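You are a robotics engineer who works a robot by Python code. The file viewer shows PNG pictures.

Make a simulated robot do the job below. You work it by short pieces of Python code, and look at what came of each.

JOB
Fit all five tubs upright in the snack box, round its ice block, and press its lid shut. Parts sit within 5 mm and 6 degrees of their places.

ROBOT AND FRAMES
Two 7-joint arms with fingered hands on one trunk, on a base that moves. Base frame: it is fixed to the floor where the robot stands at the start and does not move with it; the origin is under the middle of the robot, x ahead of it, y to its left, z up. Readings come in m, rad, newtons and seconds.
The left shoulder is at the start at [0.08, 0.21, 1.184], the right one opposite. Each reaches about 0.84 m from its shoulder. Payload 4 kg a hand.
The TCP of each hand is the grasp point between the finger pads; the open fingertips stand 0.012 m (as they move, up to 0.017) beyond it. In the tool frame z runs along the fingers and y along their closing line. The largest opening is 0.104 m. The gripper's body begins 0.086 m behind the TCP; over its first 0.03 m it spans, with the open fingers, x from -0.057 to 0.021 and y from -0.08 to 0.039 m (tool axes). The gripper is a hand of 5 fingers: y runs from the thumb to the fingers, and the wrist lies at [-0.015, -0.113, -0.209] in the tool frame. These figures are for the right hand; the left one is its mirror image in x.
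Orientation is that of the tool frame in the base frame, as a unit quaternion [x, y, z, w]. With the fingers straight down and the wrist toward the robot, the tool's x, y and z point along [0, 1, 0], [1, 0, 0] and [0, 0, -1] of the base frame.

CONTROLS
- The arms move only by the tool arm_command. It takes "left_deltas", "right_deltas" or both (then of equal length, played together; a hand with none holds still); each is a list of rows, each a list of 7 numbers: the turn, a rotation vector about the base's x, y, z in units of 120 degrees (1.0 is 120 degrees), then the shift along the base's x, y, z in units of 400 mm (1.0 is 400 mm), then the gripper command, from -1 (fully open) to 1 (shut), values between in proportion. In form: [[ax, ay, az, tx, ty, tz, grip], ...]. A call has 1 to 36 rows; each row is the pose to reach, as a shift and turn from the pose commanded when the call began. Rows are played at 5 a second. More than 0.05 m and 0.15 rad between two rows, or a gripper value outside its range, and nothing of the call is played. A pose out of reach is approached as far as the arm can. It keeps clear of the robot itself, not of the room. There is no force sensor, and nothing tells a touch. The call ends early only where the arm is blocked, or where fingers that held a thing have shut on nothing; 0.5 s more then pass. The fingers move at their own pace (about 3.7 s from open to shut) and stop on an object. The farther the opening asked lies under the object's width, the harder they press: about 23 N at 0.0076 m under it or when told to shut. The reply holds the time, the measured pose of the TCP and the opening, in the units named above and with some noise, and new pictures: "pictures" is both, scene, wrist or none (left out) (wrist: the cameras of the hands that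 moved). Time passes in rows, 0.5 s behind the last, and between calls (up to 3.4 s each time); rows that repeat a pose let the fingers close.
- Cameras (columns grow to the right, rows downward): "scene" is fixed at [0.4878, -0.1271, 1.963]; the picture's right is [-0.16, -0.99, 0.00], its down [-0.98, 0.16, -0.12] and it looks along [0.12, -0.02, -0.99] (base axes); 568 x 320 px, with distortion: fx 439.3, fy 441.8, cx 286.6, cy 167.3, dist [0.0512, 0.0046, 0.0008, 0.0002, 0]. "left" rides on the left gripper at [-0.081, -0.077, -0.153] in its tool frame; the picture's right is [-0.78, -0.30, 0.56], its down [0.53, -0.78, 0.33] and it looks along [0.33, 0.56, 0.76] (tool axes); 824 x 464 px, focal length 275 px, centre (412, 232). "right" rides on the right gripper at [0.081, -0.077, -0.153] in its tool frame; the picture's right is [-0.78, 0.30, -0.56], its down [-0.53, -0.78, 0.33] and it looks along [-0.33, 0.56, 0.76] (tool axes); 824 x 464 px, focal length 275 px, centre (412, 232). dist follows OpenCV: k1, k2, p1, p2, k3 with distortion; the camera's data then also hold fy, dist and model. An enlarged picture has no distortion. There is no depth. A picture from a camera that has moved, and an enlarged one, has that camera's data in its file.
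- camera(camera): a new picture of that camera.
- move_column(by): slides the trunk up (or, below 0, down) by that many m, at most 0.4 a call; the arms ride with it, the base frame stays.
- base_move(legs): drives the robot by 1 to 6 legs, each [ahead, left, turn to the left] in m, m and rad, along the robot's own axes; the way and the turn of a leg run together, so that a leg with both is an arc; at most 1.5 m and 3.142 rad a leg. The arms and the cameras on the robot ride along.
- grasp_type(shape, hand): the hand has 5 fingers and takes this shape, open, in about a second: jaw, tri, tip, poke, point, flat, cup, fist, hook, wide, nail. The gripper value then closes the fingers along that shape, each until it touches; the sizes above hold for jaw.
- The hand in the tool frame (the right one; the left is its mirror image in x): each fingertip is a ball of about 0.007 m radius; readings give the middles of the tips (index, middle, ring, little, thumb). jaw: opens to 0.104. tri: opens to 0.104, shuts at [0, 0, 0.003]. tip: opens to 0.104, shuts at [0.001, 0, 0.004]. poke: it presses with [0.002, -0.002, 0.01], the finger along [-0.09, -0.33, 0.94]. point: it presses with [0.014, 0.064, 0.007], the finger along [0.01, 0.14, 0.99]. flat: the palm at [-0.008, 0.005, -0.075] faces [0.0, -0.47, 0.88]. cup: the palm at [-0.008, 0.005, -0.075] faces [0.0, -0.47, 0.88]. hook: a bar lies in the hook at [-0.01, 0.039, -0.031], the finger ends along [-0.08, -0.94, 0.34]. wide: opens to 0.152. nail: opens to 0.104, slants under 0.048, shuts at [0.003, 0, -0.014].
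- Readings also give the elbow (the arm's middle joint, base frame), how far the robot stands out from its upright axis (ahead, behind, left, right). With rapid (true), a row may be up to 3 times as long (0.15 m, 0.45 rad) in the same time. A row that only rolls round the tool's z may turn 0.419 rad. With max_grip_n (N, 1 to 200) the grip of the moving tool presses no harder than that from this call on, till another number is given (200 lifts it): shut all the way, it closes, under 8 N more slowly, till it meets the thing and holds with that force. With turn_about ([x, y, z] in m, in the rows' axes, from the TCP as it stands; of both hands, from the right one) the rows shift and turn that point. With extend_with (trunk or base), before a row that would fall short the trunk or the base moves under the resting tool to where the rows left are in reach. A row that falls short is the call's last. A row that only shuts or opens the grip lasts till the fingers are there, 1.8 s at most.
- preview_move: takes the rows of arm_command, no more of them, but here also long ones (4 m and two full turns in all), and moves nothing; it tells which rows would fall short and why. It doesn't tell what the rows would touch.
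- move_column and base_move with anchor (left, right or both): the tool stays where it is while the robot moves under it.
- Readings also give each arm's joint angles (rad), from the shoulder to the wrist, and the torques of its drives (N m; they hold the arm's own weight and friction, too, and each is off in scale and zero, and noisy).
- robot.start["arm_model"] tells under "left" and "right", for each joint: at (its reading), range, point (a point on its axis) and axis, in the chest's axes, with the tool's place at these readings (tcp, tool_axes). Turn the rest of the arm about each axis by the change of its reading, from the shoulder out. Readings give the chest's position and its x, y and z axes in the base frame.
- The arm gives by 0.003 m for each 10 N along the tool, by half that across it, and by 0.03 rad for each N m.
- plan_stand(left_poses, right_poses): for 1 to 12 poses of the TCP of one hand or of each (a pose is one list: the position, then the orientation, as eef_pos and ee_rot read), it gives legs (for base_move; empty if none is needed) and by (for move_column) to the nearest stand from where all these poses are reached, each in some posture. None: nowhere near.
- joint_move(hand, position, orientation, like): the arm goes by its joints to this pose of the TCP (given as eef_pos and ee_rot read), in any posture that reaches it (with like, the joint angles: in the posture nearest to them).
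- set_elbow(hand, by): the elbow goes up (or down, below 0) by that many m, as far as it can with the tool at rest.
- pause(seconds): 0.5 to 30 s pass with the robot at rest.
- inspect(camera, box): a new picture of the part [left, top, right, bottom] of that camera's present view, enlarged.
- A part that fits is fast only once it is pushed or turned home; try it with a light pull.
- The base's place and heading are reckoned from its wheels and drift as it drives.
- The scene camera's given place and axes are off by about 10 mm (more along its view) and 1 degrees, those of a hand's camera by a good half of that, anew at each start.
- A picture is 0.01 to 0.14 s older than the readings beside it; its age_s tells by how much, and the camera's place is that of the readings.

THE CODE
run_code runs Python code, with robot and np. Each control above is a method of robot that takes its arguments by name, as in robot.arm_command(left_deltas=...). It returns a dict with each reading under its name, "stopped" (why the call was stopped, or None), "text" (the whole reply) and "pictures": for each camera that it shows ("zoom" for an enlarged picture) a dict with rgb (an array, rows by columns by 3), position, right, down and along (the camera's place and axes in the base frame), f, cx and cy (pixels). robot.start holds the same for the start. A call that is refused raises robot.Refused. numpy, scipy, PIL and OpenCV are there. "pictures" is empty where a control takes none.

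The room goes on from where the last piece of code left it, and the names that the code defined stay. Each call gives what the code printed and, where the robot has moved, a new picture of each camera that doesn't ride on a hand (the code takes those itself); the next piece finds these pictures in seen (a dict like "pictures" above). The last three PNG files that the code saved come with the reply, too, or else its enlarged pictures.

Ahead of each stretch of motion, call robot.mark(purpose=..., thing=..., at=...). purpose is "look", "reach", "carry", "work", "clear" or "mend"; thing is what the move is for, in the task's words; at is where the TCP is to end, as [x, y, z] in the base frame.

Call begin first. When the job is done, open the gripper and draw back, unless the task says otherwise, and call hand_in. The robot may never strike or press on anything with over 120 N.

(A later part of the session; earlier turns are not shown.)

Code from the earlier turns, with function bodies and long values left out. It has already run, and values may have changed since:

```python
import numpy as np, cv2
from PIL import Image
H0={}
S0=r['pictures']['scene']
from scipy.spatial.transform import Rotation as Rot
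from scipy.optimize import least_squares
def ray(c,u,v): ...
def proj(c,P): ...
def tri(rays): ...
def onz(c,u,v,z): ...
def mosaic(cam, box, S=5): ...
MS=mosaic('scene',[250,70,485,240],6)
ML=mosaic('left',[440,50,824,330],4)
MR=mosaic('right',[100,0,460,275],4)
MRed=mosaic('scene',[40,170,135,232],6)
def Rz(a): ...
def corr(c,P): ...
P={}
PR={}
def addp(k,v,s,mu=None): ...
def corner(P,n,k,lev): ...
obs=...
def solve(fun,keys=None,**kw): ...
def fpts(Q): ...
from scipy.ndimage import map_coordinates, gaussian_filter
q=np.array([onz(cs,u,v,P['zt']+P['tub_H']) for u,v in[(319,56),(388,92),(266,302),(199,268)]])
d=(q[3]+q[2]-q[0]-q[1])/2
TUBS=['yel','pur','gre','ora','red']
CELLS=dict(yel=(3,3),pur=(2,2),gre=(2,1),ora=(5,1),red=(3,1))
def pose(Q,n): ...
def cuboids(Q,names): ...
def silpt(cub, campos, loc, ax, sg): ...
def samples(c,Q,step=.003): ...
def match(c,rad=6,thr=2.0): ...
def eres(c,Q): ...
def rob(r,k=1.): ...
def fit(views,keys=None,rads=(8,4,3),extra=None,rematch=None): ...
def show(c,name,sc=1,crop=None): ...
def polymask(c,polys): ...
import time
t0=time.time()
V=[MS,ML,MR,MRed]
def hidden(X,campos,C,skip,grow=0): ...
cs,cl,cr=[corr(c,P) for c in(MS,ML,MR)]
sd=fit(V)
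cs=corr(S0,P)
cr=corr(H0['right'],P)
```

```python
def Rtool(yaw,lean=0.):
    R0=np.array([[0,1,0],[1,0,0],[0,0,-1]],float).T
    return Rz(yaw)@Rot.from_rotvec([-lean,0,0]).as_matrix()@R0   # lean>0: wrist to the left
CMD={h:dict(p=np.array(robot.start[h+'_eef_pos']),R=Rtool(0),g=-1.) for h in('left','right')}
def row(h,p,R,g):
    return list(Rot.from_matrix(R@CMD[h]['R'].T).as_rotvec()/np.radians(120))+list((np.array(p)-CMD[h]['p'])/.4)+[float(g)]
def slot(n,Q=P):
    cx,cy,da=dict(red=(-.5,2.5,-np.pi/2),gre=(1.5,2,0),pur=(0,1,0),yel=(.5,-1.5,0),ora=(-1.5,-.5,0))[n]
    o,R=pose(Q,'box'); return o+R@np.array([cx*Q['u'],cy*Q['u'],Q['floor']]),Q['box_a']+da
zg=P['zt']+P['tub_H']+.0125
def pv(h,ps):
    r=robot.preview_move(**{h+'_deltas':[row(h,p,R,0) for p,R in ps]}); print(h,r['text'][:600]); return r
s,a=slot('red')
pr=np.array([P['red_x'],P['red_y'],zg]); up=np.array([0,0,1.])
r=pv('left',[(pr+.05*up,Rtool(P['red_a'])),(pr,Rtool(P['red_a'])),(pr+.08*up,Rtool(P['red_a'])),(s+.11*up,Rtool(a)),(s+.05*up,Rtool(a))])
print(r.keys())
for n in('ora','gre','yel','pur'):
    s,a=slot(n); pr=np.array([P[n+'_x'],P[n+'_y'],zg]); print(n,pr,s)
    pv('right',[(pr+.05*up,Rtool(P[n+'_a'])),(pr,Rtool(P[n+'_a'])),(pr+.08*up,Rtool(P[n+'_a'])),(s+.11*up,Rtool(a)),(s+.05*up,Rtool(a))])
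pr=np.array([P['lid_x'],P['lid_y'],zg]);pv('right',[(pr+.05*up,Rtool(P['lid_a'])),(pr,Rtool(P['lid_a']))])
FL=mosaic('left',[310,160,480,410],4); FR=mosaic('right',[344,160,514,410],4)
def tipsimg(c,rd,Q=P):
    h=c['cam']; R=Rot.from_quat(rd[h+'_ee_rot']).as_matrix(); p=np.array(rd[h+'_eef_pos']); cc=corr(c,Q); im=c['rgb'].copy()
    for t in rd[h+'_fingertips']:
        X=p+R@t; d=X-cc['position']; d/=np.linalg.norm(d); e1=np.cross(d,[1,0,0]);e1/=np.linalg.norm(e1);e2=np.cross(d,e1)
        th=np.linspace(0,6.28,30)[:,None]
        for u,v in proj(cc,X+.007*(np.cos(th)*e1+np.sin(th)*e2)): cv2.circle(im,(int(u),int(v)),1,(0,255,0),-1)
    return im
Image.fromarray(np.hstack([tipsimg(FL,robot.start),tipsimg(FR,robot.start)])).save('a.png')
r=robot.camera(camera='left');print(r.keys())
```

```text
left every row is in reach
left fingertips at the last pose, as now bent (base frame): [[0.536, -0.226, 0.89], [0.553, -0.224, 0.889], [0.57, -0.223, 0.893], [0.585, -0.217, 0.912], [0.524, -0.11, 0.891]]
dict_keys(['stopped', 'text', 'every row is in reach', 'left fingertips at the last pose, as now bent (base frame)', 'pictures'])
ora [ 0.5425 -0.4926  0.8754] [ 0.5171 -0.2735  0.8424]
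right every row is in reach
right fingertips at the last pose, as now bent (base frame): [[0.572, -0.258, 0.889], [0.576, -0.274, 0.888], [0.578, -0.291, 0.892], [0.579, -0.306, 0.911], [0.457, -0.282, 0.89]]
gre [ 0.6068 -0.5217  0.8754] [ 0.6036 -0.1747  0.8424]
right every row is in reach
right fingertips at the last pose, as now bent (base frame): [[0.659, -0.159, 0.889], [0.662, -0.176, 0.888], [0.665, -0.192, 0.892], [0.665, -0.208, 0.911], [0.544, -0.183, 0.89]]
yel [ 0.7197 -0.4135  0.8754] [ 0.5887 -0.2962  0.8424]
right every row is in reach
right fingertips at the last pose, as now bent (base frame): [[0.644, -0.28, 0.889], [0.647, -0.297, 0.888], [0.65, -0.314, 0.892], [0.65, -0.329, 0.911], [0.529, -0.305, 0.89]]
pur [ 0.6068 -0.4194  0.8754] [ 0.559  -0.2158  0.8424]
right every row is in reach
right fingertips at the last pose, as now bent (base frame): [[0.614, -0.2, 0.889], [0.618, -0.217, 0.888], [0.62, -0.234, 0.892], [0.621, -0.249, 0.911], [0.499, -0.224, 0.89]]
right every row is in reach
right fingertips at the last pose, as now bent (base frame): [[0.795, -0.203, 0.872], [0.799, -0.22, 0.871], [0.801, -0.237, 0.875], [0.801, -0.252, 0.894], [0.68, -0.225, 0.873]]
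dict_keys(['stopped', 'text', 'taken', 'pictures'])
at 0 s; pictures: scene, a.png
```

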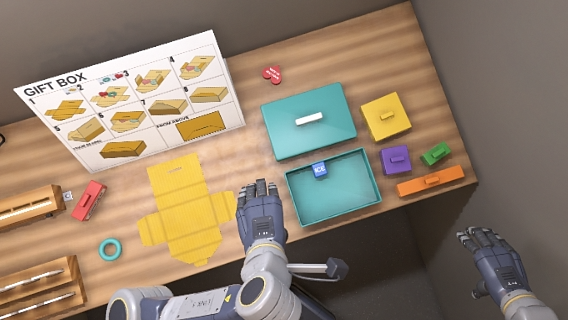

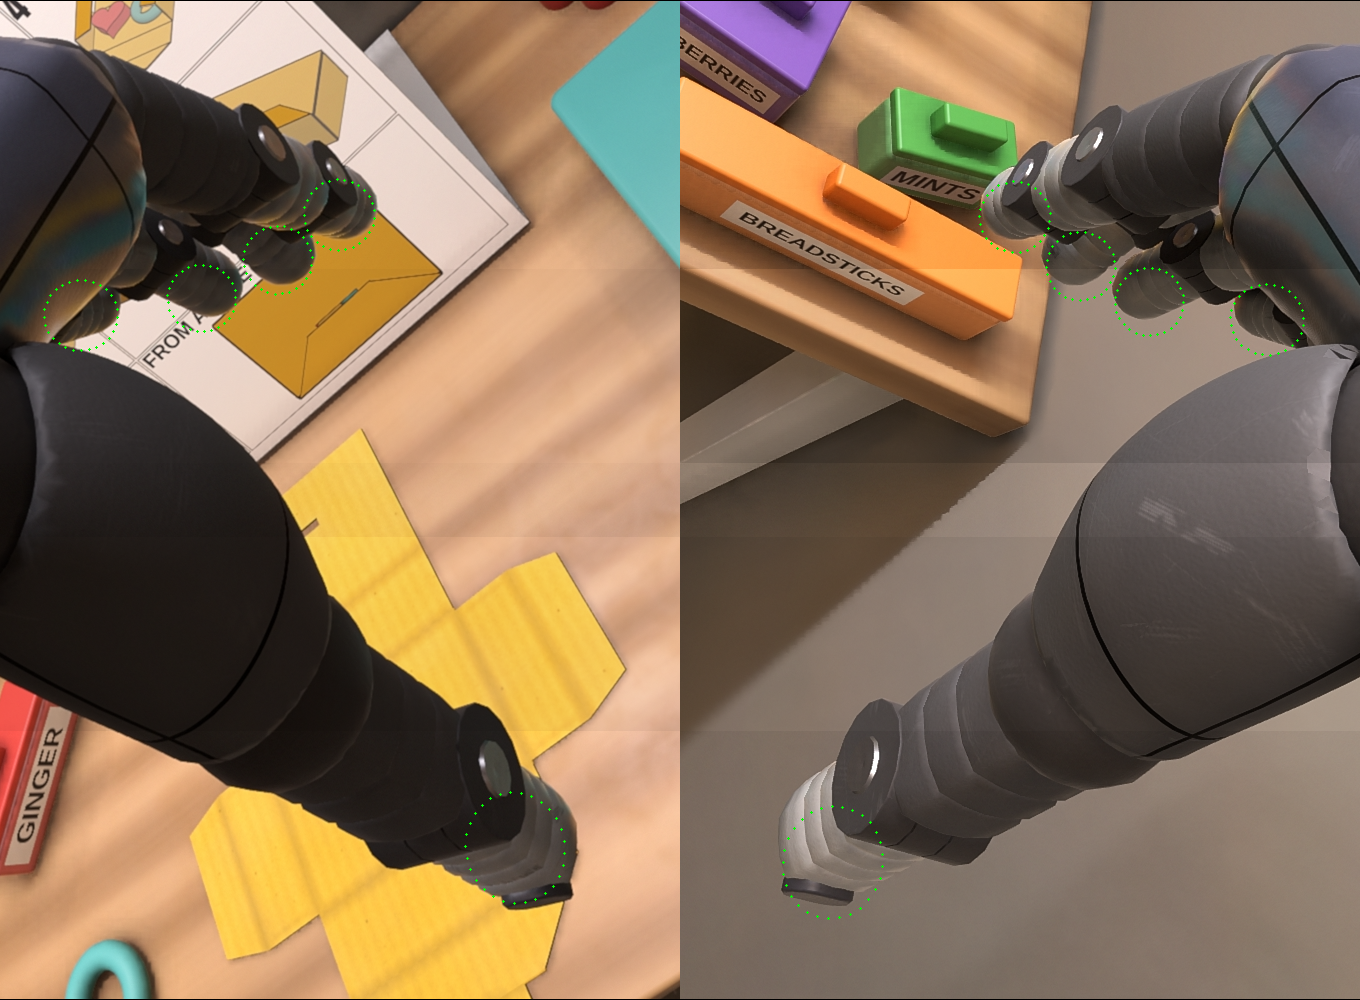

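```python
from scipy.spatial.transform import Slerp
LAST={'r':robot.start}
def gw(w): return float(np.clip(1-2*w/.104,-1,1))
def blendpath(pts,rad):
    pts=[np.array(p,float) for p in pts]; out=[pts[0]]
    for i in range(1,len(pts)-1):
        a,b,c=pts[i-1],pts[i],pts[i+1]; la,lc=np.linalg.norm(a-b),np.linalg.norm(c-b); rr=rad[i-1] if np.ndim(rad) else rad
        ra=min(rr,la*(.6 if i==1 else .5)); rc=min(rr,lc*(.6 if i==len(pts)-2 else .5))
        A=b+(a-b)/la*ra; Cc=b+(c-b)/lc*rc
        out+=[(1-t)**2*A+2*t*(1-t)*b+t*t*Cc for t in np.linspace(0,1,15)]
    out.append(pts[-1]); out=np.array(out); s=np.r_[0,np.cumsum(np.linalg.norm(np.diff(out,axis=0),axis=1)+1e-9)]
    ss=np.linspace(0,s[-1],600); return np.stack([np.interp(ss,s,out[:,i]) for i in range(3)],1),ss
def plan(h,pts,R=None,g=None,v=.04,v0=.012,v1=.008,acc=.012,rad=.08,turn=(0,1),gfrom=0.,w=.13):
    # speeds in m per row; turn = part of the way over which the hand turns
    c=CMD[h]; R=c['R'] if R is None else R; g=c['g'] if g is None else g
    X,s=blendpath([c['p']]+list(pts),rad); L=s[-1]
    u=np.clip((s/L-turn[0])/(turn[1]-turn[0]),0,1); u=.5*u+.5*u*u*(3-2*u)
    rv=Rot.from_matrix(R@c['R'].T).as_rotvec(); ang=np.linalg.norm(rv)
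    vv=np.minimum(v,np.minimum(np.sqrt(v0**2+2*acc*s),np.sqrt(v1**2+2*acc*(L-s))))
    dt=np.maximum(np.diff(s)/vv[1:],np.diff(u)*ang/w)+1e-9; T=np.r_[0,np.cumsum(dt)]; n=max(1,int(np.ceil(T[-1])))
    out=[]
    for t in np.linspace(0,T[-1],n+1)[1:]:
        p=np.array([np.interp(t,T,X[:,i]) for i in range(3)])
        out.append((p,Rot.from_rotvec(rv*np.interp(t,T,u)).as_matrix()@c['R'],g if np.interp(t,T,s)>=gfrom*L else c['g']))
    return out
def report(r,h):
    R=Rot.from_quat(r[h+'_ee_rot']).as_matrix()
    print(h,'t',r['time_s'],'stopped',r['stopped'],'pos',r[h+'_eef_pos'],'err mm',(np.array(r[h+'_eef_pos'])-CMD[h]['p'])*1000,'rot err',Rot.from_matrix(R@CMD[h]['R'].T).as_rotvec(),'w',r[h+'_gripper_width'])
    print('  tips',r[h+'_fingertips'],'\n  q',r[h+'_joint angles'],'tq',r[h+'_joint torques'],'elbow',r[h+'_elbow'],'chest',r['chest position'],r['robot x, y, heading'])
LOG=[]
def play(left=None,right=None,**kw):
    D={h:list(x) for h,x in(('left',left),('right',right)) if x}
    n=max(map(len,D.values()))
    for x in D.values(): x+= [x[-1]]*(n-len(x))
    r=robot.arm_command(**{h+'_deltas':[row(h,*q) for q in x] for h,x in D.items()},**kw)
    LAST['r']=r; LOG.append(r)
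    for h,x in D.items(): CMD[h]=dict(p=x[-1][0],R=x[-1][1],g=x[-1][2]); report(r,h)
    ex=[k for k in r if k not in robot.start]
    print('rows',n,{k:r[k] for k in ex})
    return r
pr=np.array([P['red_x'],P['red_y'],zg])
robot.mark(purpose='reach',thing='red tub (ginger)',at=list(map(float,pr)))
r=robot.grasp_type(shape='tri',hand='left'); report(r,'left')
r=play(left=plan('left',[pr+[-.02,-.03,.15],pr+.04*up],Rtool(P['red_a']),gw(.04),turn=(0.05,.95)),pictures='wrist')
Image.fromarray(r['pictures']['left']['rgb']).resize((1648,928),Image.LANCZOS).save('a.png')
```

```text
left t 0.9 stopped None pos [0.5042, -0.0994, 1.1546] err mm [ 0.3 -0.1  0.4] rot err [-0.0014  0.0014  0.    ] w 0.1022
  tips [[-0.0075, 0.058, 0.0032], [0.0089, 0.0583, 0.0039], [0.0244, -0.008, -0.0499], [0.036, -0.0087, -0.0549], [-0.0004, -0.0586, 0.0018]] 
  q [-0.253, 1.585, -0.866, 1.257, 0.607, -2.014, 1.035] tq [-0.03, 10.99, 2.88, 1.24, -0.74, 0.35, -0.08] elbow [0.3758, 0.1507, 1.1763] chest [0.0025, -0.0024, 1.1849] [0.0004, -0.0024, -0.002]
left t 4.6 stopped None pos [0.6273, 0.3599, 0.9156] err mm [ 0.8021 -0.0645  0.2081] rot err [-0.0019  0.0006 -0.0002] w 0.0407
  tips [[-0.0086, 0.0271, 0.0042], [0.009, 0.027, 0.0028], [0.0251, -0.0069, -0.0549], [0.0366, -0.0073, -0.0622], [0.0002, -0.0282, 0.0033]] 
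  q [0.742, 1.333, -1.438, 1.194, 0.668, -1.477, 1.393] tq [-0.29, 10.78, 4.26, 1.57, -0.9, 0.01, 0.02] elbow [0.2809, 0.42, 1.1113] chest [0.0022, -0.0008, 1.1841] [0.0004, -0.0024, -0.002]
rows 16 {"left joints allow a turn about the tool's z of": [2.269, -1.047]}
at 5 s; pictures: scene, a.png
```

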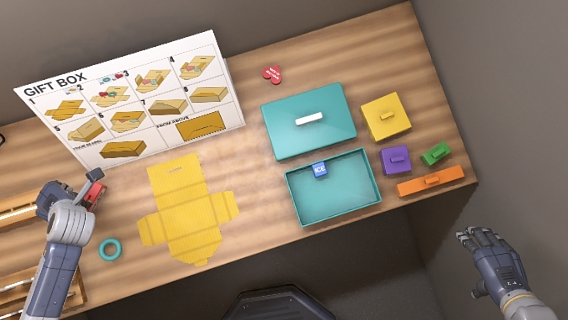

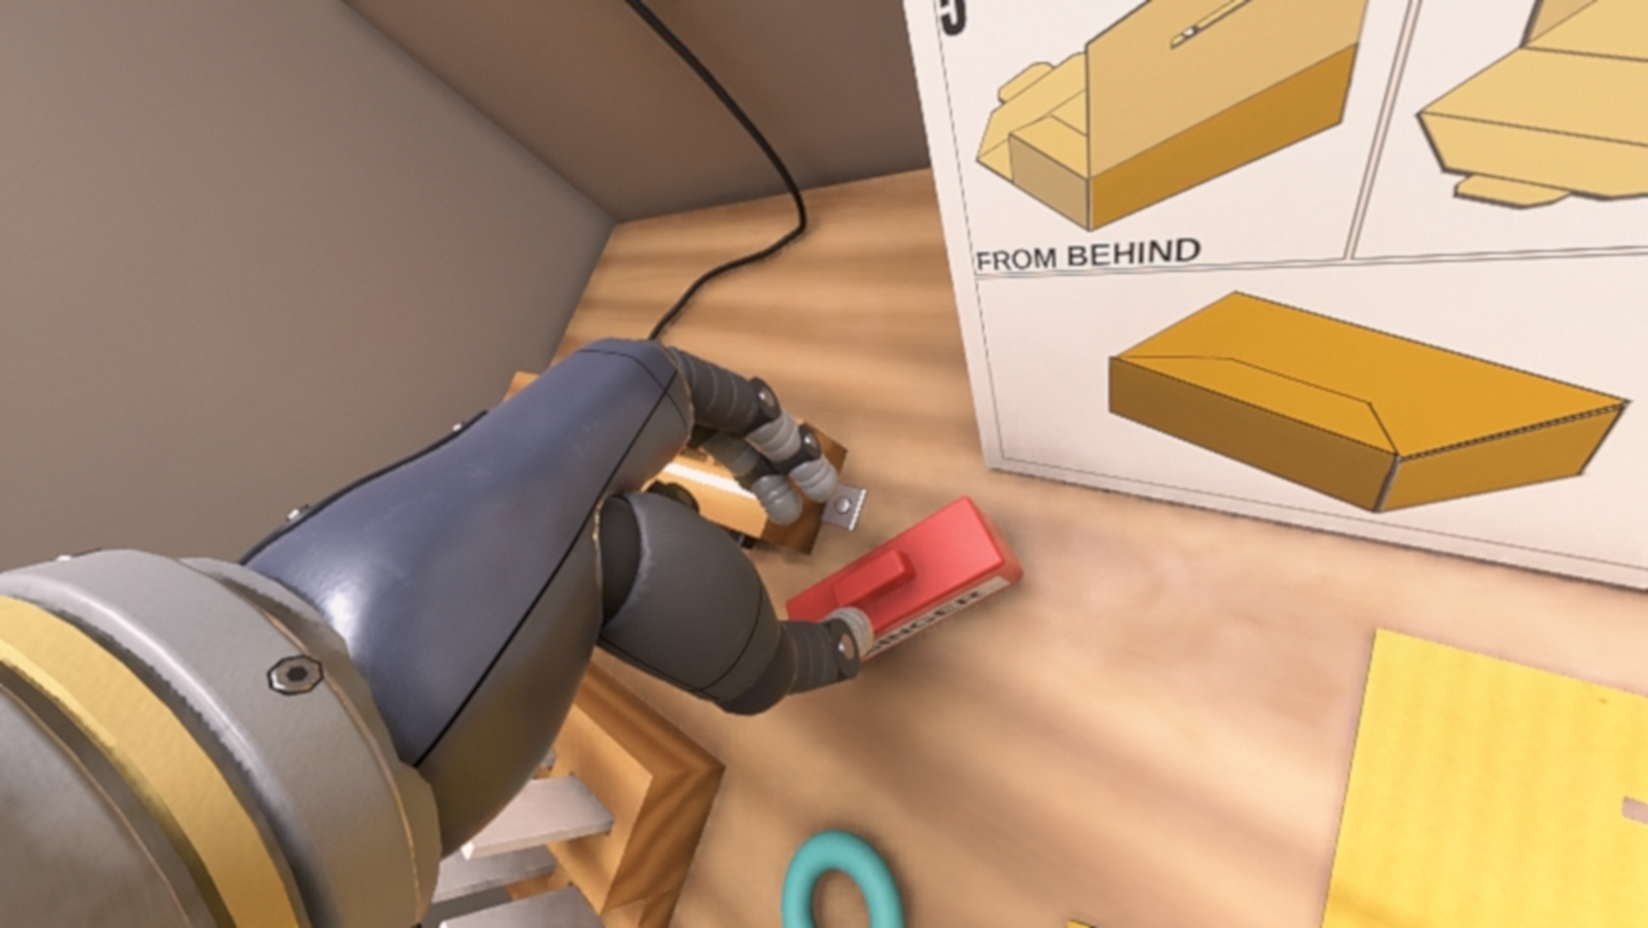

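```python
def addid(c,name,st=.0003,sr=.0012):
    c['id']=name
    for i in range(3): addp(name+'_t%d'%i,0,st); addp(name+'_r%d'%i,0,sr)
addid(ML,'L0');addid(MR,'R0')
L1=mosaic('left',[340,190,720,464],4); addid(L1,'L1'); L1['objs']=['red']; L1['rd']=LAST['r']
print(L1['position'],L1['along'],r['pictures']['left']['position'],r['pictures']['left']['along'])
S1=mosaic('scene',[60,140,250,275],6)
show(L1,'a'); Image.fromarray(S1['rgb']).save('b.png')
Image.fromarray(tipsimg(L1,LAST['r'])[:700,:800]).resize((1600,1400)).save('c.png')
```

```text
[0.6473 0.2511 1.0671] [ 0.0568  0.6439 -0.763 ] [0.6473 0.2511 1.0671] [ 0.0568  0.6439 -0.763 ]
at 5 s; pictures: a.png, b.png, c.png
```

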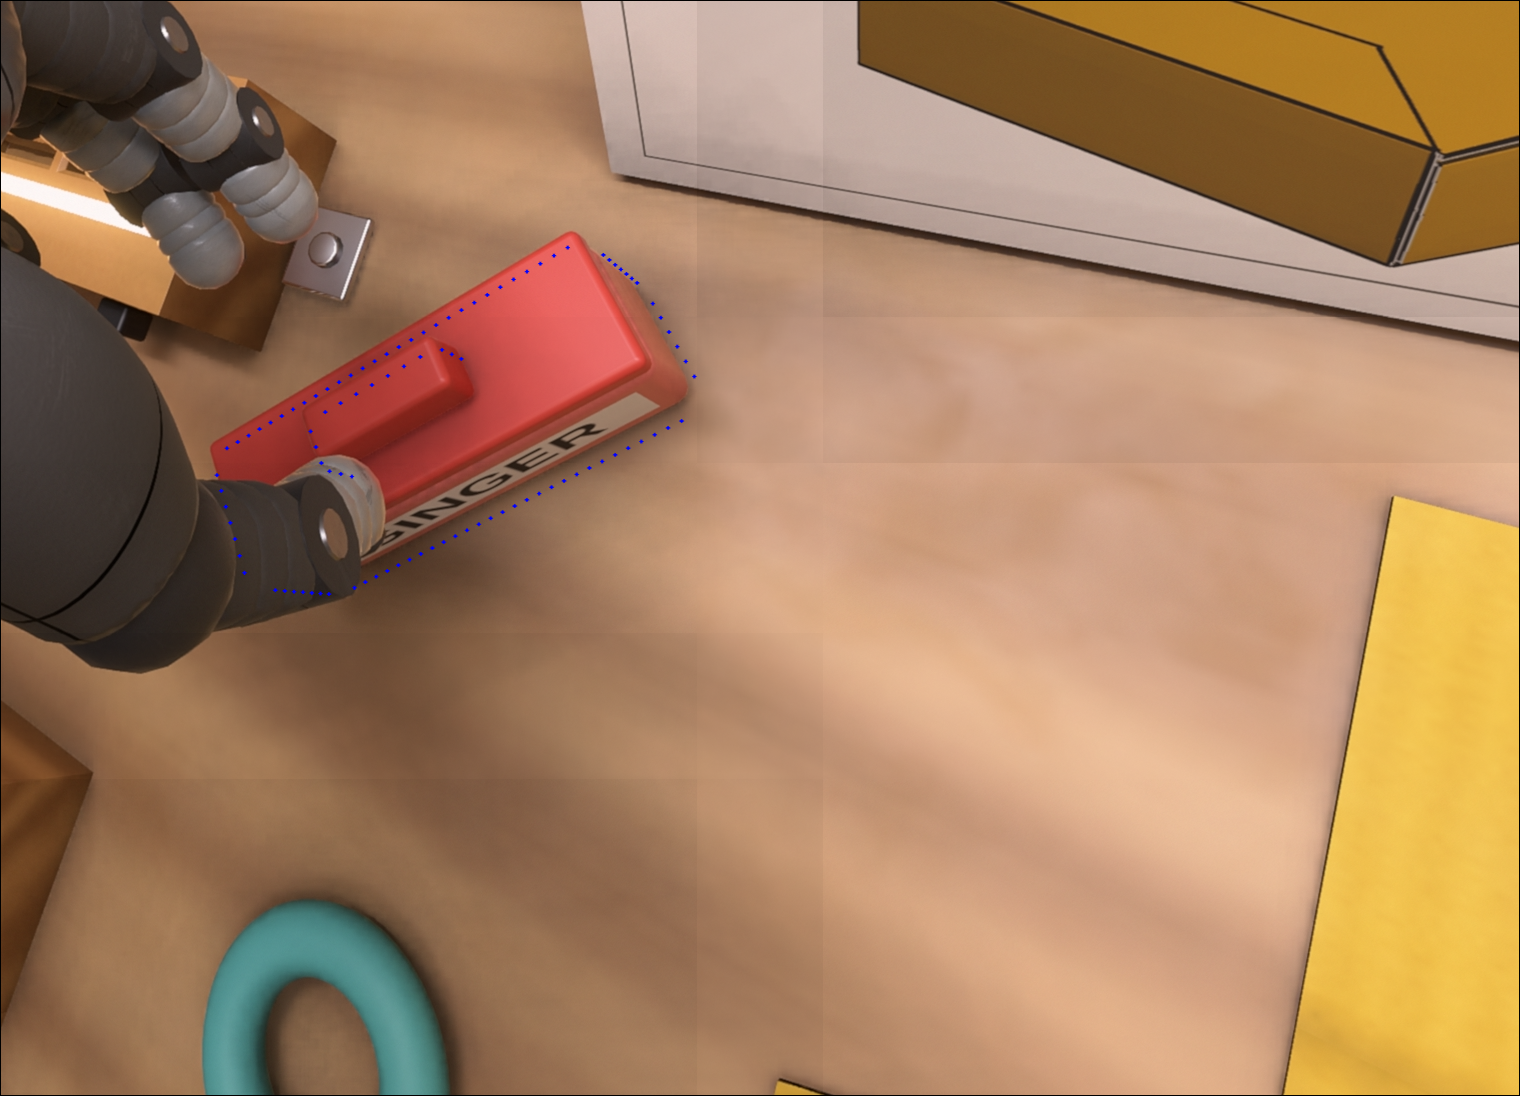

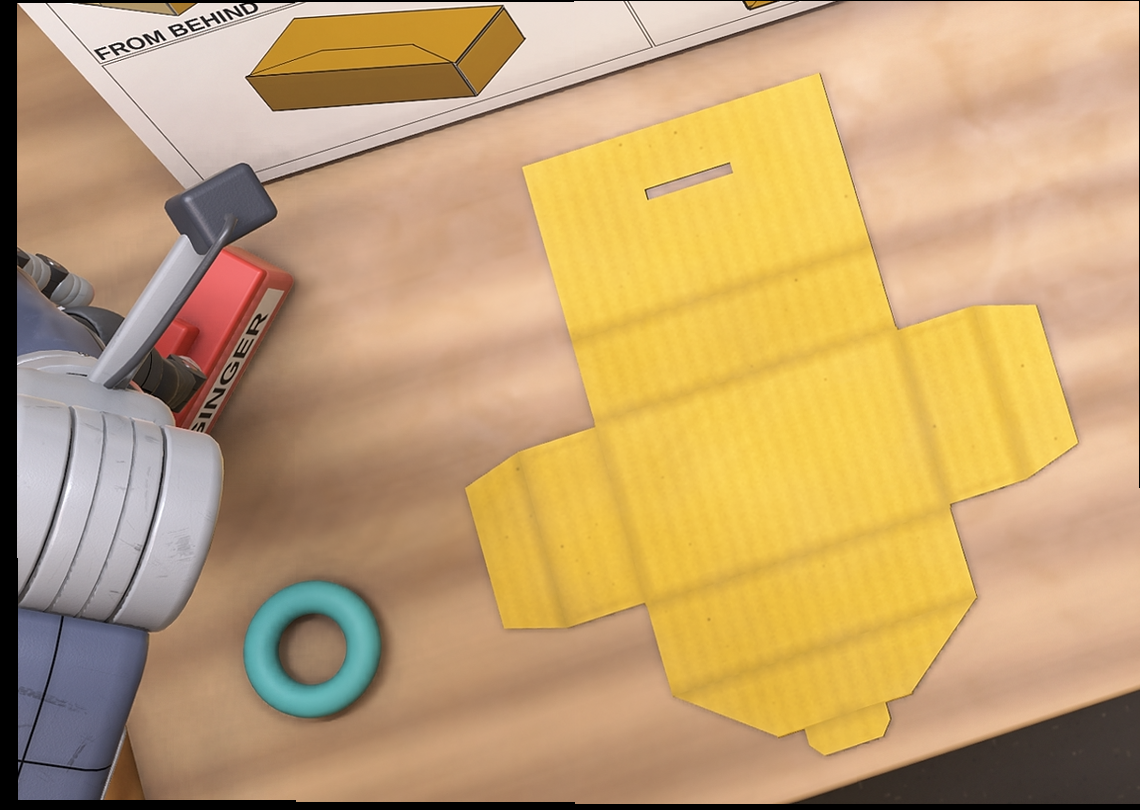

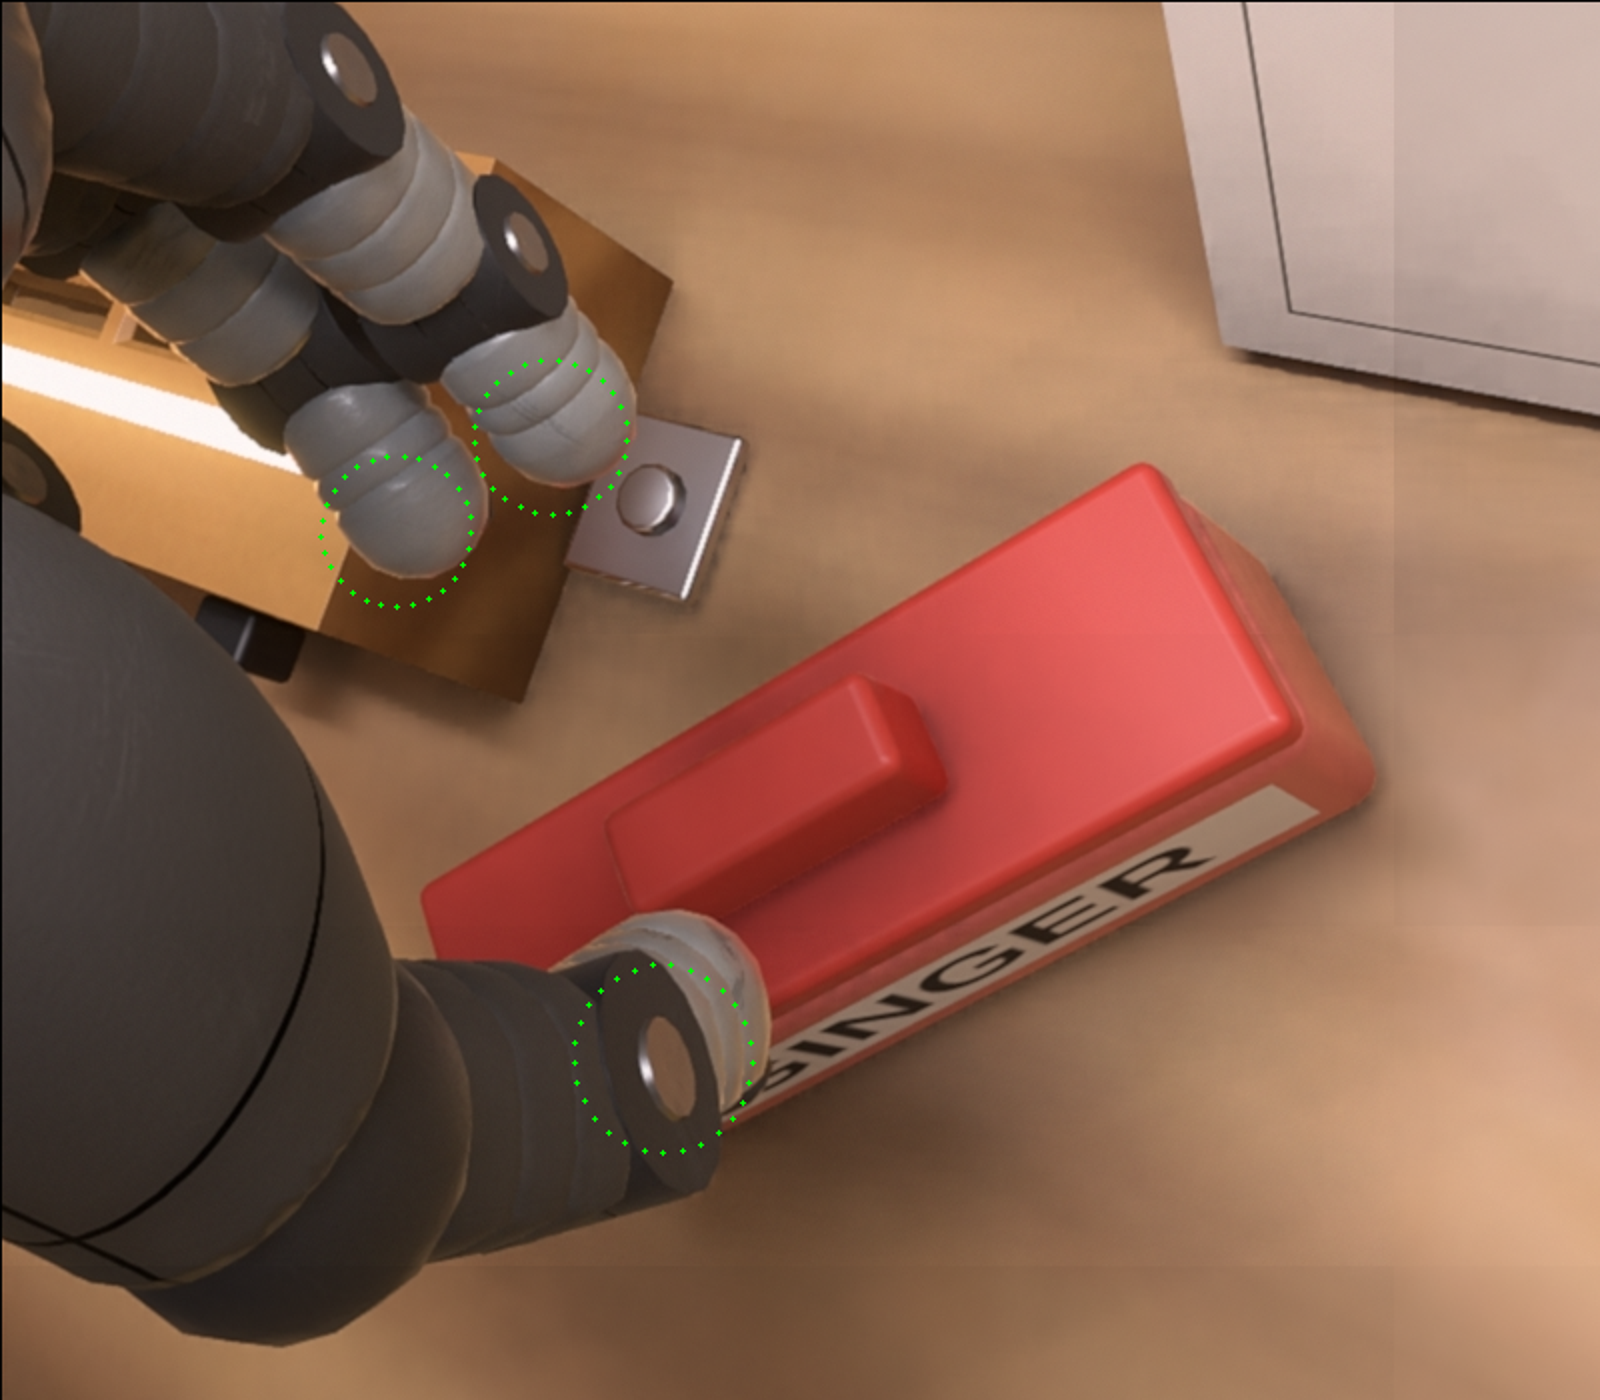

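```python
TIPS=[(L1,0,(281,204),3),(L1,1,(206.5,251),3),(L1,4,(339,506),10)]
TIES=[[(L1,(1394,497)),(S1,(523,167))],[(L1,(859,64)),(S1,(272,110))],[(L1,(1395,265)),(S1,(476,96))],[(L1,(1436,151)),(S1,(456,64))],[(L1,(1381,47)),(S1,(414,44))],[(L1,(779,1081)),(S1,(465,488))],[(L1,(336,142)),(MRed,(140,92))],[(L1,(262,351)),(MRed,(176,232))]]
def toolpose(c,Q):
    # the tool's pose for that view, with the view's own small correction
    h=c['cam']; rd=c['rd']; R=Rot.from_quat(rd[h+'_ee_rot']).as_matrix(); p=np.array(rd[h+'_eef_pos'])
    if 'id' in c:
        B=np.array([c['right'],c['down'],c['along']]).T
        t=B@[Q[c['id']+'_t%d'%i] for i in range(3)]; D=Rot.from_rotvec(B@[Q[c['id']+'_r%d'%i] for i in range(3)]).as_matrix()
        p=c['position']+t+D@(p-c['position']); R=D@R
    return p,R
def extra(Q):
    r=[]
    for c,i,uv,s in TIPS:
        p,R=toolpose(c,Q); r+=list((proj(corr(c,Q),p+R@c['rd'][c['cam']+'_fingertips'][i])[0]-uv)/s)
    for t in TIES:
        cc=[corr(c,Q) for c,_ in t]; A=np.zeros((3,3));b=np.zeros(3);rs=[ray(k,*uv) for k,(_,uv) in zip(cc,t)]
        (o1,d1),(o2,d2)=rs; n=np.cross(d1,d2); r.append((o2-o1)@n/np.linalg.norm(n)/.0005)
    return np.array(r)
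polymask(L1,[[(0,230),(120,310),(205,470),(275,475),(325,445),(375,455),(395,510),(385,560),(360,610),(140,690),(0,640)]])
o1=[(L1,'red',1,dict(FR=(573,229),NR=(654,366),FL=(209,444)))]
def corner(Q,n,k,lev):
    sx=1 if k[0]=='F' else -1; sy=1 if k[1]=='L' else -1; t=n[:3]
    L,W=(CELLS[t][0]*Q['u']-Q['gap'],CELLS[t][1]*Q['u']-Q['gap']) if t in CELLS else (Q[t+'_L'],Q[t+'_W'])
    o,R=pose(Q,n); return o+R@np.array([sx*W/2,sy*L/2,Q.get(t+'_H',Q['tub_H'])*lev-.001*lev])
def fp(Q,obs):
    return np.array([(proj(corr(c,Q),corner(Q,n,k,lev))[0]-uv)/2 for c,n,lev,d in obs for k,uv in d.items()]).ravel()
s,sd=solve(lambda Q:np.concatenate([rob(eres(c,Q))/1.5 for c in V]+[extra(Q),fp(Q,o1)]),max_nfev=15)
V=[MS,ML,MR,MRed,L1]
sd=fit(V,rads=(5,3),extra=extra)
print({k:(round(float(P[k]),4),round(float(sd[k]),4)) for k in P}); print(extra(P))
show(L1,'a',2,(100,100,800,700))
```

```text
fit [(1174, 0.14), (949, 0.24), (882, 0.19), (101, 0.3), (77, 0.17)]
{'scene_t0': (0.0023, 0.002), 'scene_r0': (0.0044, 0.0022), 'scene_t1': (-0.0052, 0.0025), 'scene_r1': (-0.0095, 0.0016), 'scene_t2': (-0.0014, 0.0021), 'scene_r2': (-0.0062, 0.0029), 'left_t0': (-0.0, 0.0005), 'left_r0': (-0.0007, 0.002), 'left_t1': (0.0026, 0.0005), 'left_r1': (0.0061, 0.0018), 'left_t2': (-0.0021, 0.0024), 'left_r2': (-0.0058, 0.0026), 'right_t0': (-0.0025, 0.0012), 'right_r0': (-0.0033, 0.0021), 'right_t1': (0.0014, 0.0013), 'right_r1': (0.004, 0.0017), 'right_t2': (-0.0034, 0.0024), 'right_r2': (-0.0062, 0.0025), 'zt': (0.8219, 0.0023), 'box_x': (0.5632, 0.0017), 'box_y': (-0.2477, 0.0012), 'box_a': (0.1589, 0.0029), 'box_L': (0.2119, 0.0005), 'box_W': (0.1443, 0.0003), 'lid_x': (0.7401, 0.0019), 'lid_y': (-0.2159, 0.0016), 'lid_a': (0.1432, 0.003), 'lid_L': (0.2191, 0.0005), 'lid_W': (0.1519, 0.0004), 'yel_x':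 (0.7201, 0.0024), 'yel_y': (-0.4131, 0.0016), 'yel_a': (0.2411, 0.0034), 'pur_x': (0.6065, 0.0023), 'pur_y': (-0.4193, 0.0014), 'pur_a': (0.0334, 0.0041), 'gre_x': (0.6066, 0.0026), 'gre_y': (-0.5225, 0.0016), 'gre_a': (0.4376, 0.004), 'ora_x': (0.5418, 0.0024), 'ora_y': (-0.4933, 0.0014), 'ora_a': (0.1591, 0.003), 'red_x': (0.6244, 0.0006), 'red_y': (0.3653, 0.0017), 'red_a': (0.9423, 0.0037), 'box_H': (0.0495, 0.0004), 'lid_H': (0.0354, 0.0005), 'tub_H': (0.0375, 0.0004), 'u': (0.0339, 0.0001), 'gap': (0.0019, 0.0001), 'ins': (-0.0001, 0.0001), 'cap': (0.004, 0.0005), 'hL': (0.0332, 0.0003), 'hW': (0.0114, 0.0002), 'hH': (0.0136, 0.0004), 'r_cap': (0.0017, 0.0004), 'r_body': (0.004, 0.0003), 'r_h': (0.0016, 0.0004), 'wall': (0.0035, 0.0001), 'floor': (0.017, 0.0008), 'r_box': (0.0022, 0.0003), 'r_lid': (0.004, 0.0007), 'lhL': (0.0692, 0.0004), 'lhW': (0.0157, 0.0005), 'lhH': (0.0239, 0.0005), 'r_lh': (0.0035, 0.0008), 'ice_W': (0.0331, 0.0003), 'ice_H': (0.0484, 0.0005), 'r_ice': (0.0027, 0.0007), 'ice_dx': (0.0005, 0.0002), 'ice_dy': (-0.0, 0.0001), 'L0_t0': (0.0002, 0.0003), 'L0_r0': (-0.0002, 0.0011), 'L0_t1': (0.0, 0.0003), 'L0_r1': (0.0008, 0.0011), 'L0_t2': (0.0001, 0.0003), 'L0_r2': (-0.0002, 0.0011), 'R0_t0': (-0.0, 0.0003), 'R0_r0': (-0.0001, 0.0012), 'R0_t1': (0.0, 0.0003), 'R0_r1': (0.0001, 0.0012), 'R0_t2': (-0.0, 0.0003), 'R0_r2': (-0.0002, 0.0012), 'L1_t0': (-0.0002, 0.0003), 'L1_r0': (0.0006, 0.0011), 'L1_t1': (-0.0001, 0.0003), 'L1_r1': (-0.0005, 0.0012), 'L1_t2': (-0.0001, 0.0003), 'L1_r2': (0.0001, 0.0011)}
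[ 0.316   0.2777 -0.5246  0.2459 -0.0769  0.5767  0.9931  1.0687  0.1839 -2.2908  0.1552  0.4217 -1.077   0.7149]
at 5 s; pictures: a.png
```

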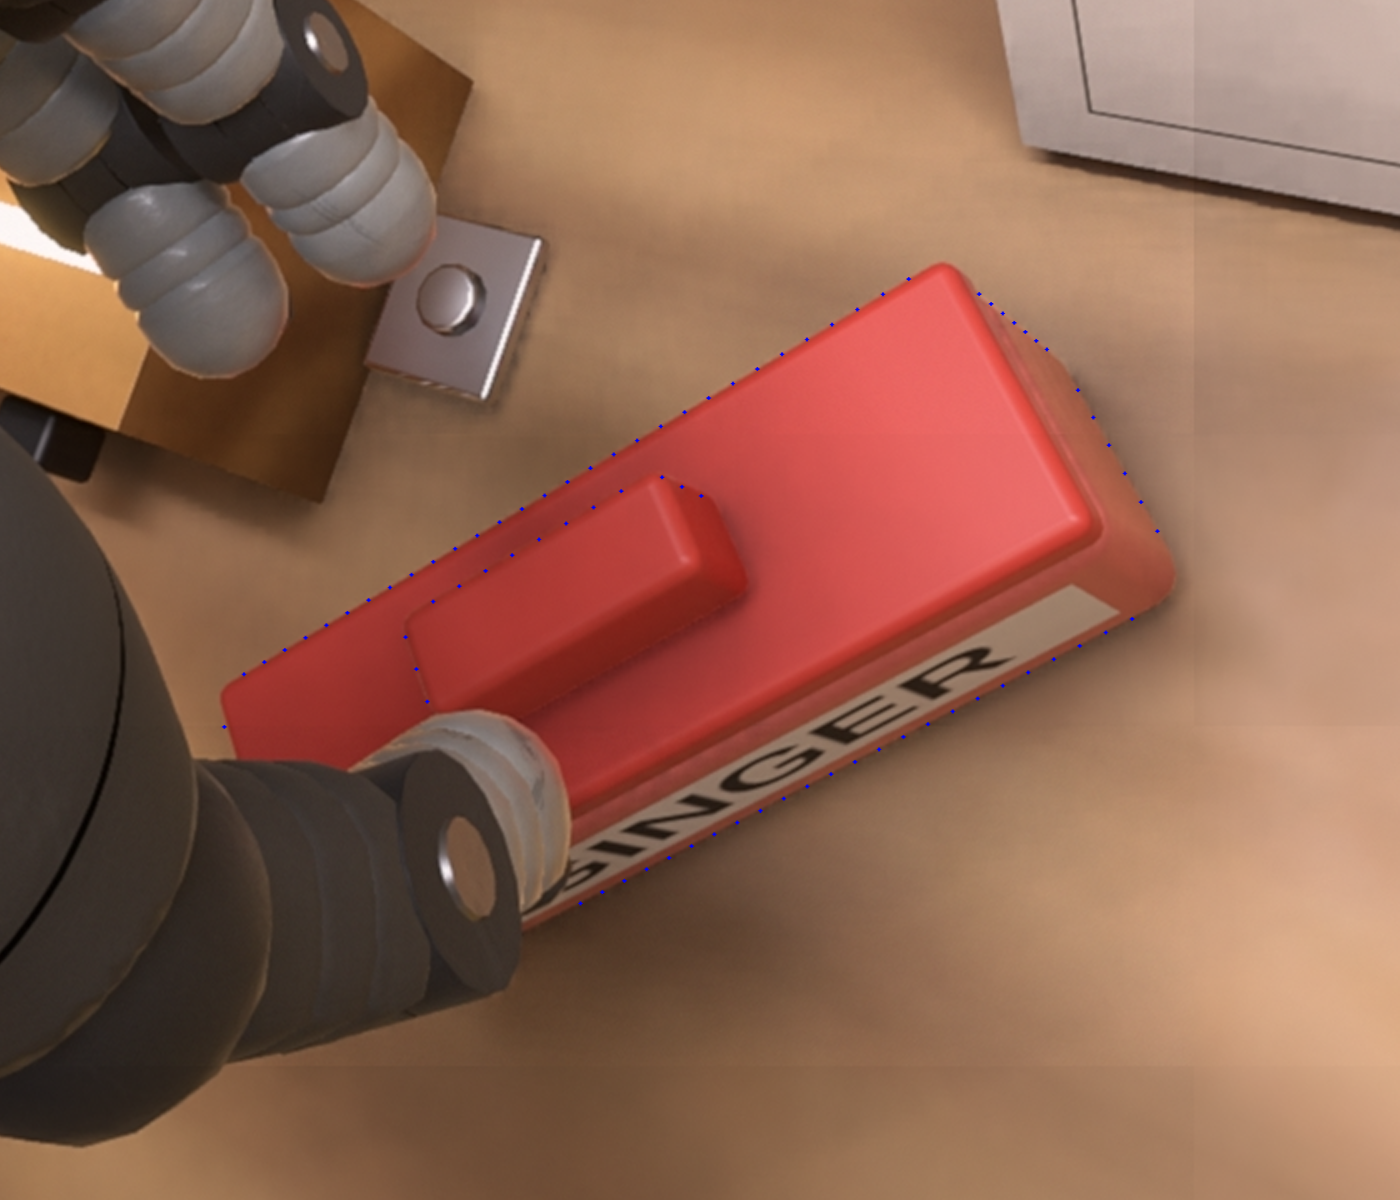

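```python
def tipsimg(c,rd,h=None,sc=1):
    h=h or c['cam']; R=Rot.from_quat(rd[h+'_ee_rot']).as_matrix(); p=np.array(rd[h+'_eef_pos']); cc=corr(c,P); im=cv2.resize(c['rgb'],None,fx=sc,fy=sc,interpolation=cv2.INTER_CUBIC)
    for t in rd[h+'_fingertips']:
        X=p+R@t; d=X-cc['position']; d/=np.linalg.norm(d); e1=np.cross(d,[1,0,0]);e1/=np.linalg.norm(e1);e2=np.cross(d,e1)
        th=np.linspace(0,6.28,30)[:,None]
        for u,v in proj(cc,X+.007*(np.cos(th)*e1+np.sin(th)*e2))*sc: cv2.circle(im,(int(u),int(v)),1,(0,255,0),-1)
    return im
a=tipsimg(FL,robot.start,sc=2);b=tipsimg(FR,robot.start,sc=2)
g=lambda x:(255*(x/255.)**.7).astype(np.uint8)
Image.fromarray(g(np.vstack([np.hstack([a[200:720,60:800],b[200:720,560:1300]]),np.hstack([a[1380:1900,560:1300],b[1380:1900,60:800]])]))).save('a.png')
Image.fromarray(g(tipsimg(S1,LAST['r'],'left',4)[600:1800,:1300])).save('b.png')
```

```text
at 5 s; pictures: a.png, b.png
```

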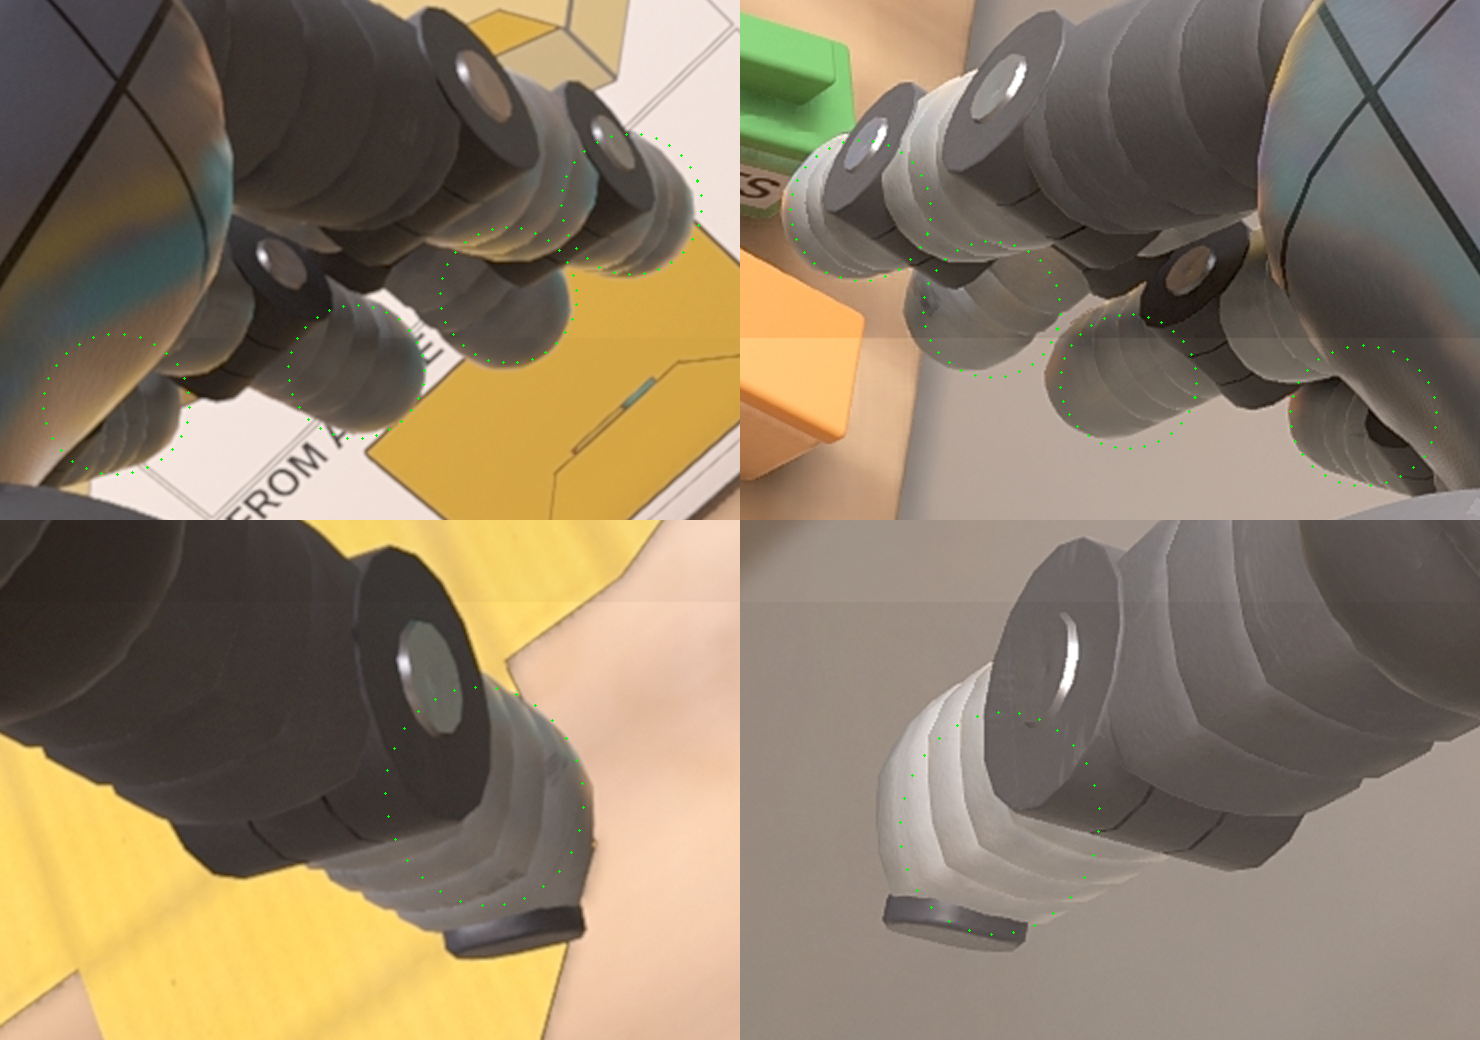

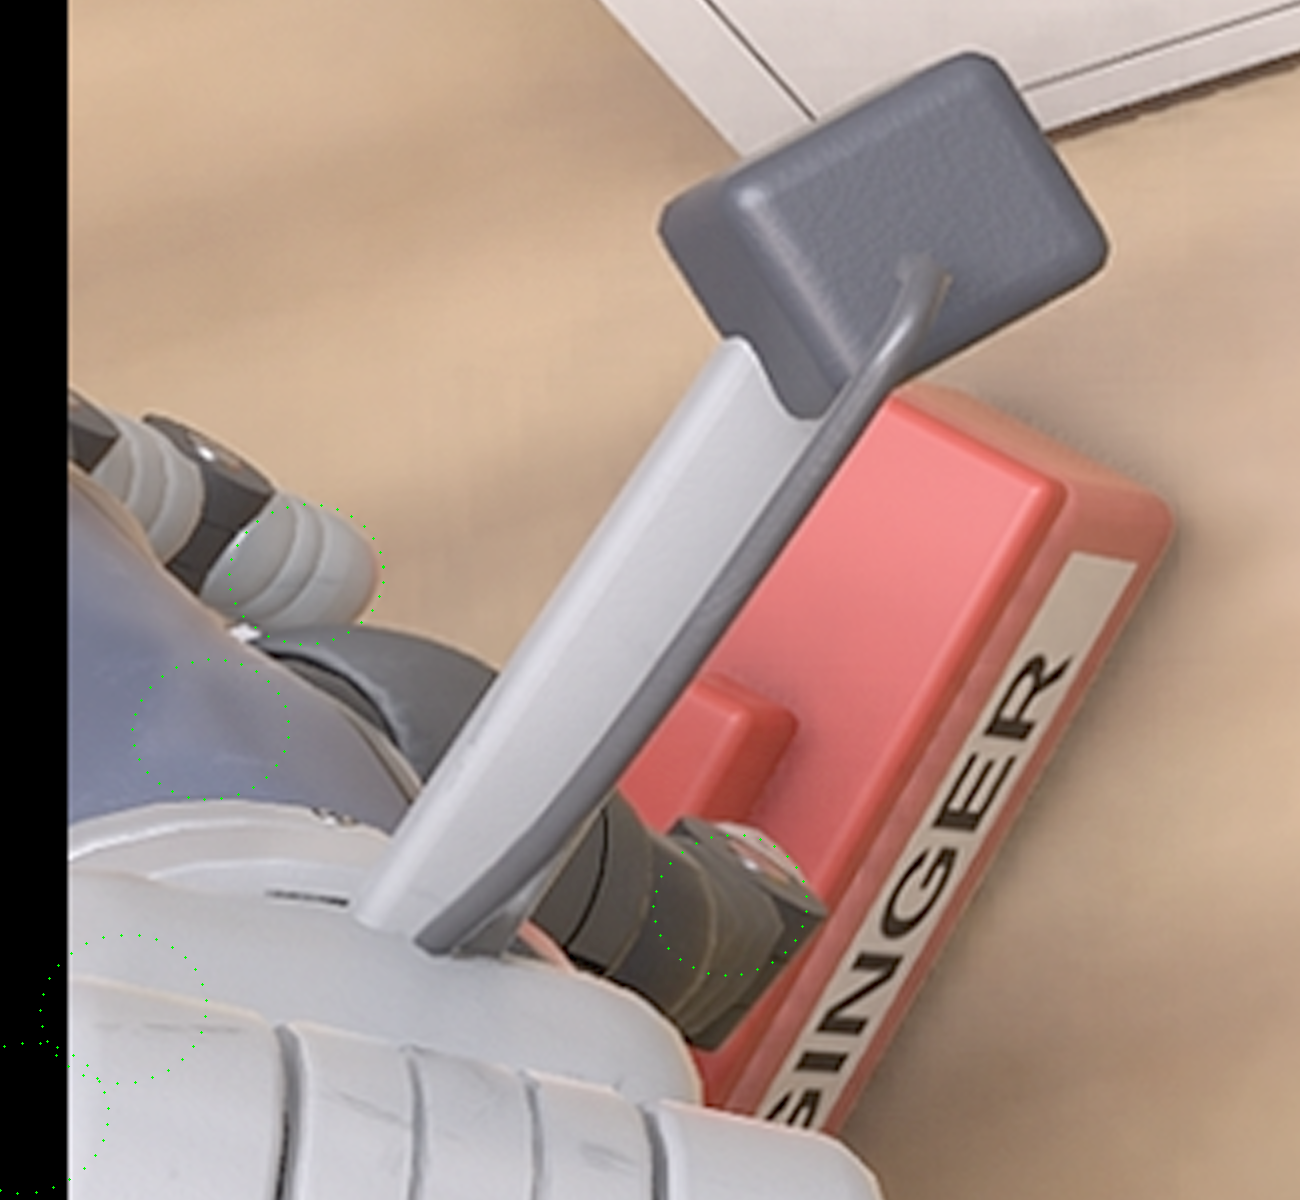

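```python
GZ=.012
pr=np.array([P['red_x'],P['red_y'],P['zt']+P['tub_H']+GZ]); print(pr)
robot.mark(purpose='reach',thing='red tub (ginger)',at=list(map(float,pr)))
pl=plan('left',[pr+.02*up,pr],Rtool(P['red_a']),gw(.03),v=.016,v1=.003,acc=.006,rad=.01)
pl+=[(pr,pl[-1][1],1.)]
r=play(left=pl,max_grip_n=12)
L2=mosaic('left',[340,180,546,380],4); addid(L2,'L2'); L2['objs']=['red']; L2['rd']=r
show(L2,'a',1.5)
```

```text
[0.6244 0.3653 0.8713]
left t 8.2 stopped None pos [0.6234, 0.3663, 0.8725] err mm [-1.0119  0.9895  1.1898] rot err [-0.0019  0.0006  0.002 ] w 0.0057
  tips [[-0.0093, 0.0102, 0.0038], [0.0082, 0.0103, 0.0041], [0.025, -0.0064, -0.0648], [0.0369, -0.0063, -0.0698], [0.0003, -0.0104, 0.003]] 
  q [0.756, 1.26, -1.487, 1.166, 0.618, -1.398, 1.421] tq [-0.09, 11.42, 4.07, 1.84, -0.93, 0.03, -0.03] elbow [0.2735, 0.4193, 1.092] chest [0.0033, -0.0004, 1.1838] [0.0004, -0.0024, -0.002]
rows 5 {"left joints allow a turn about the tool's z of": [2.094, -1.047]}
at 8 s; pictures: scene, a.png
```

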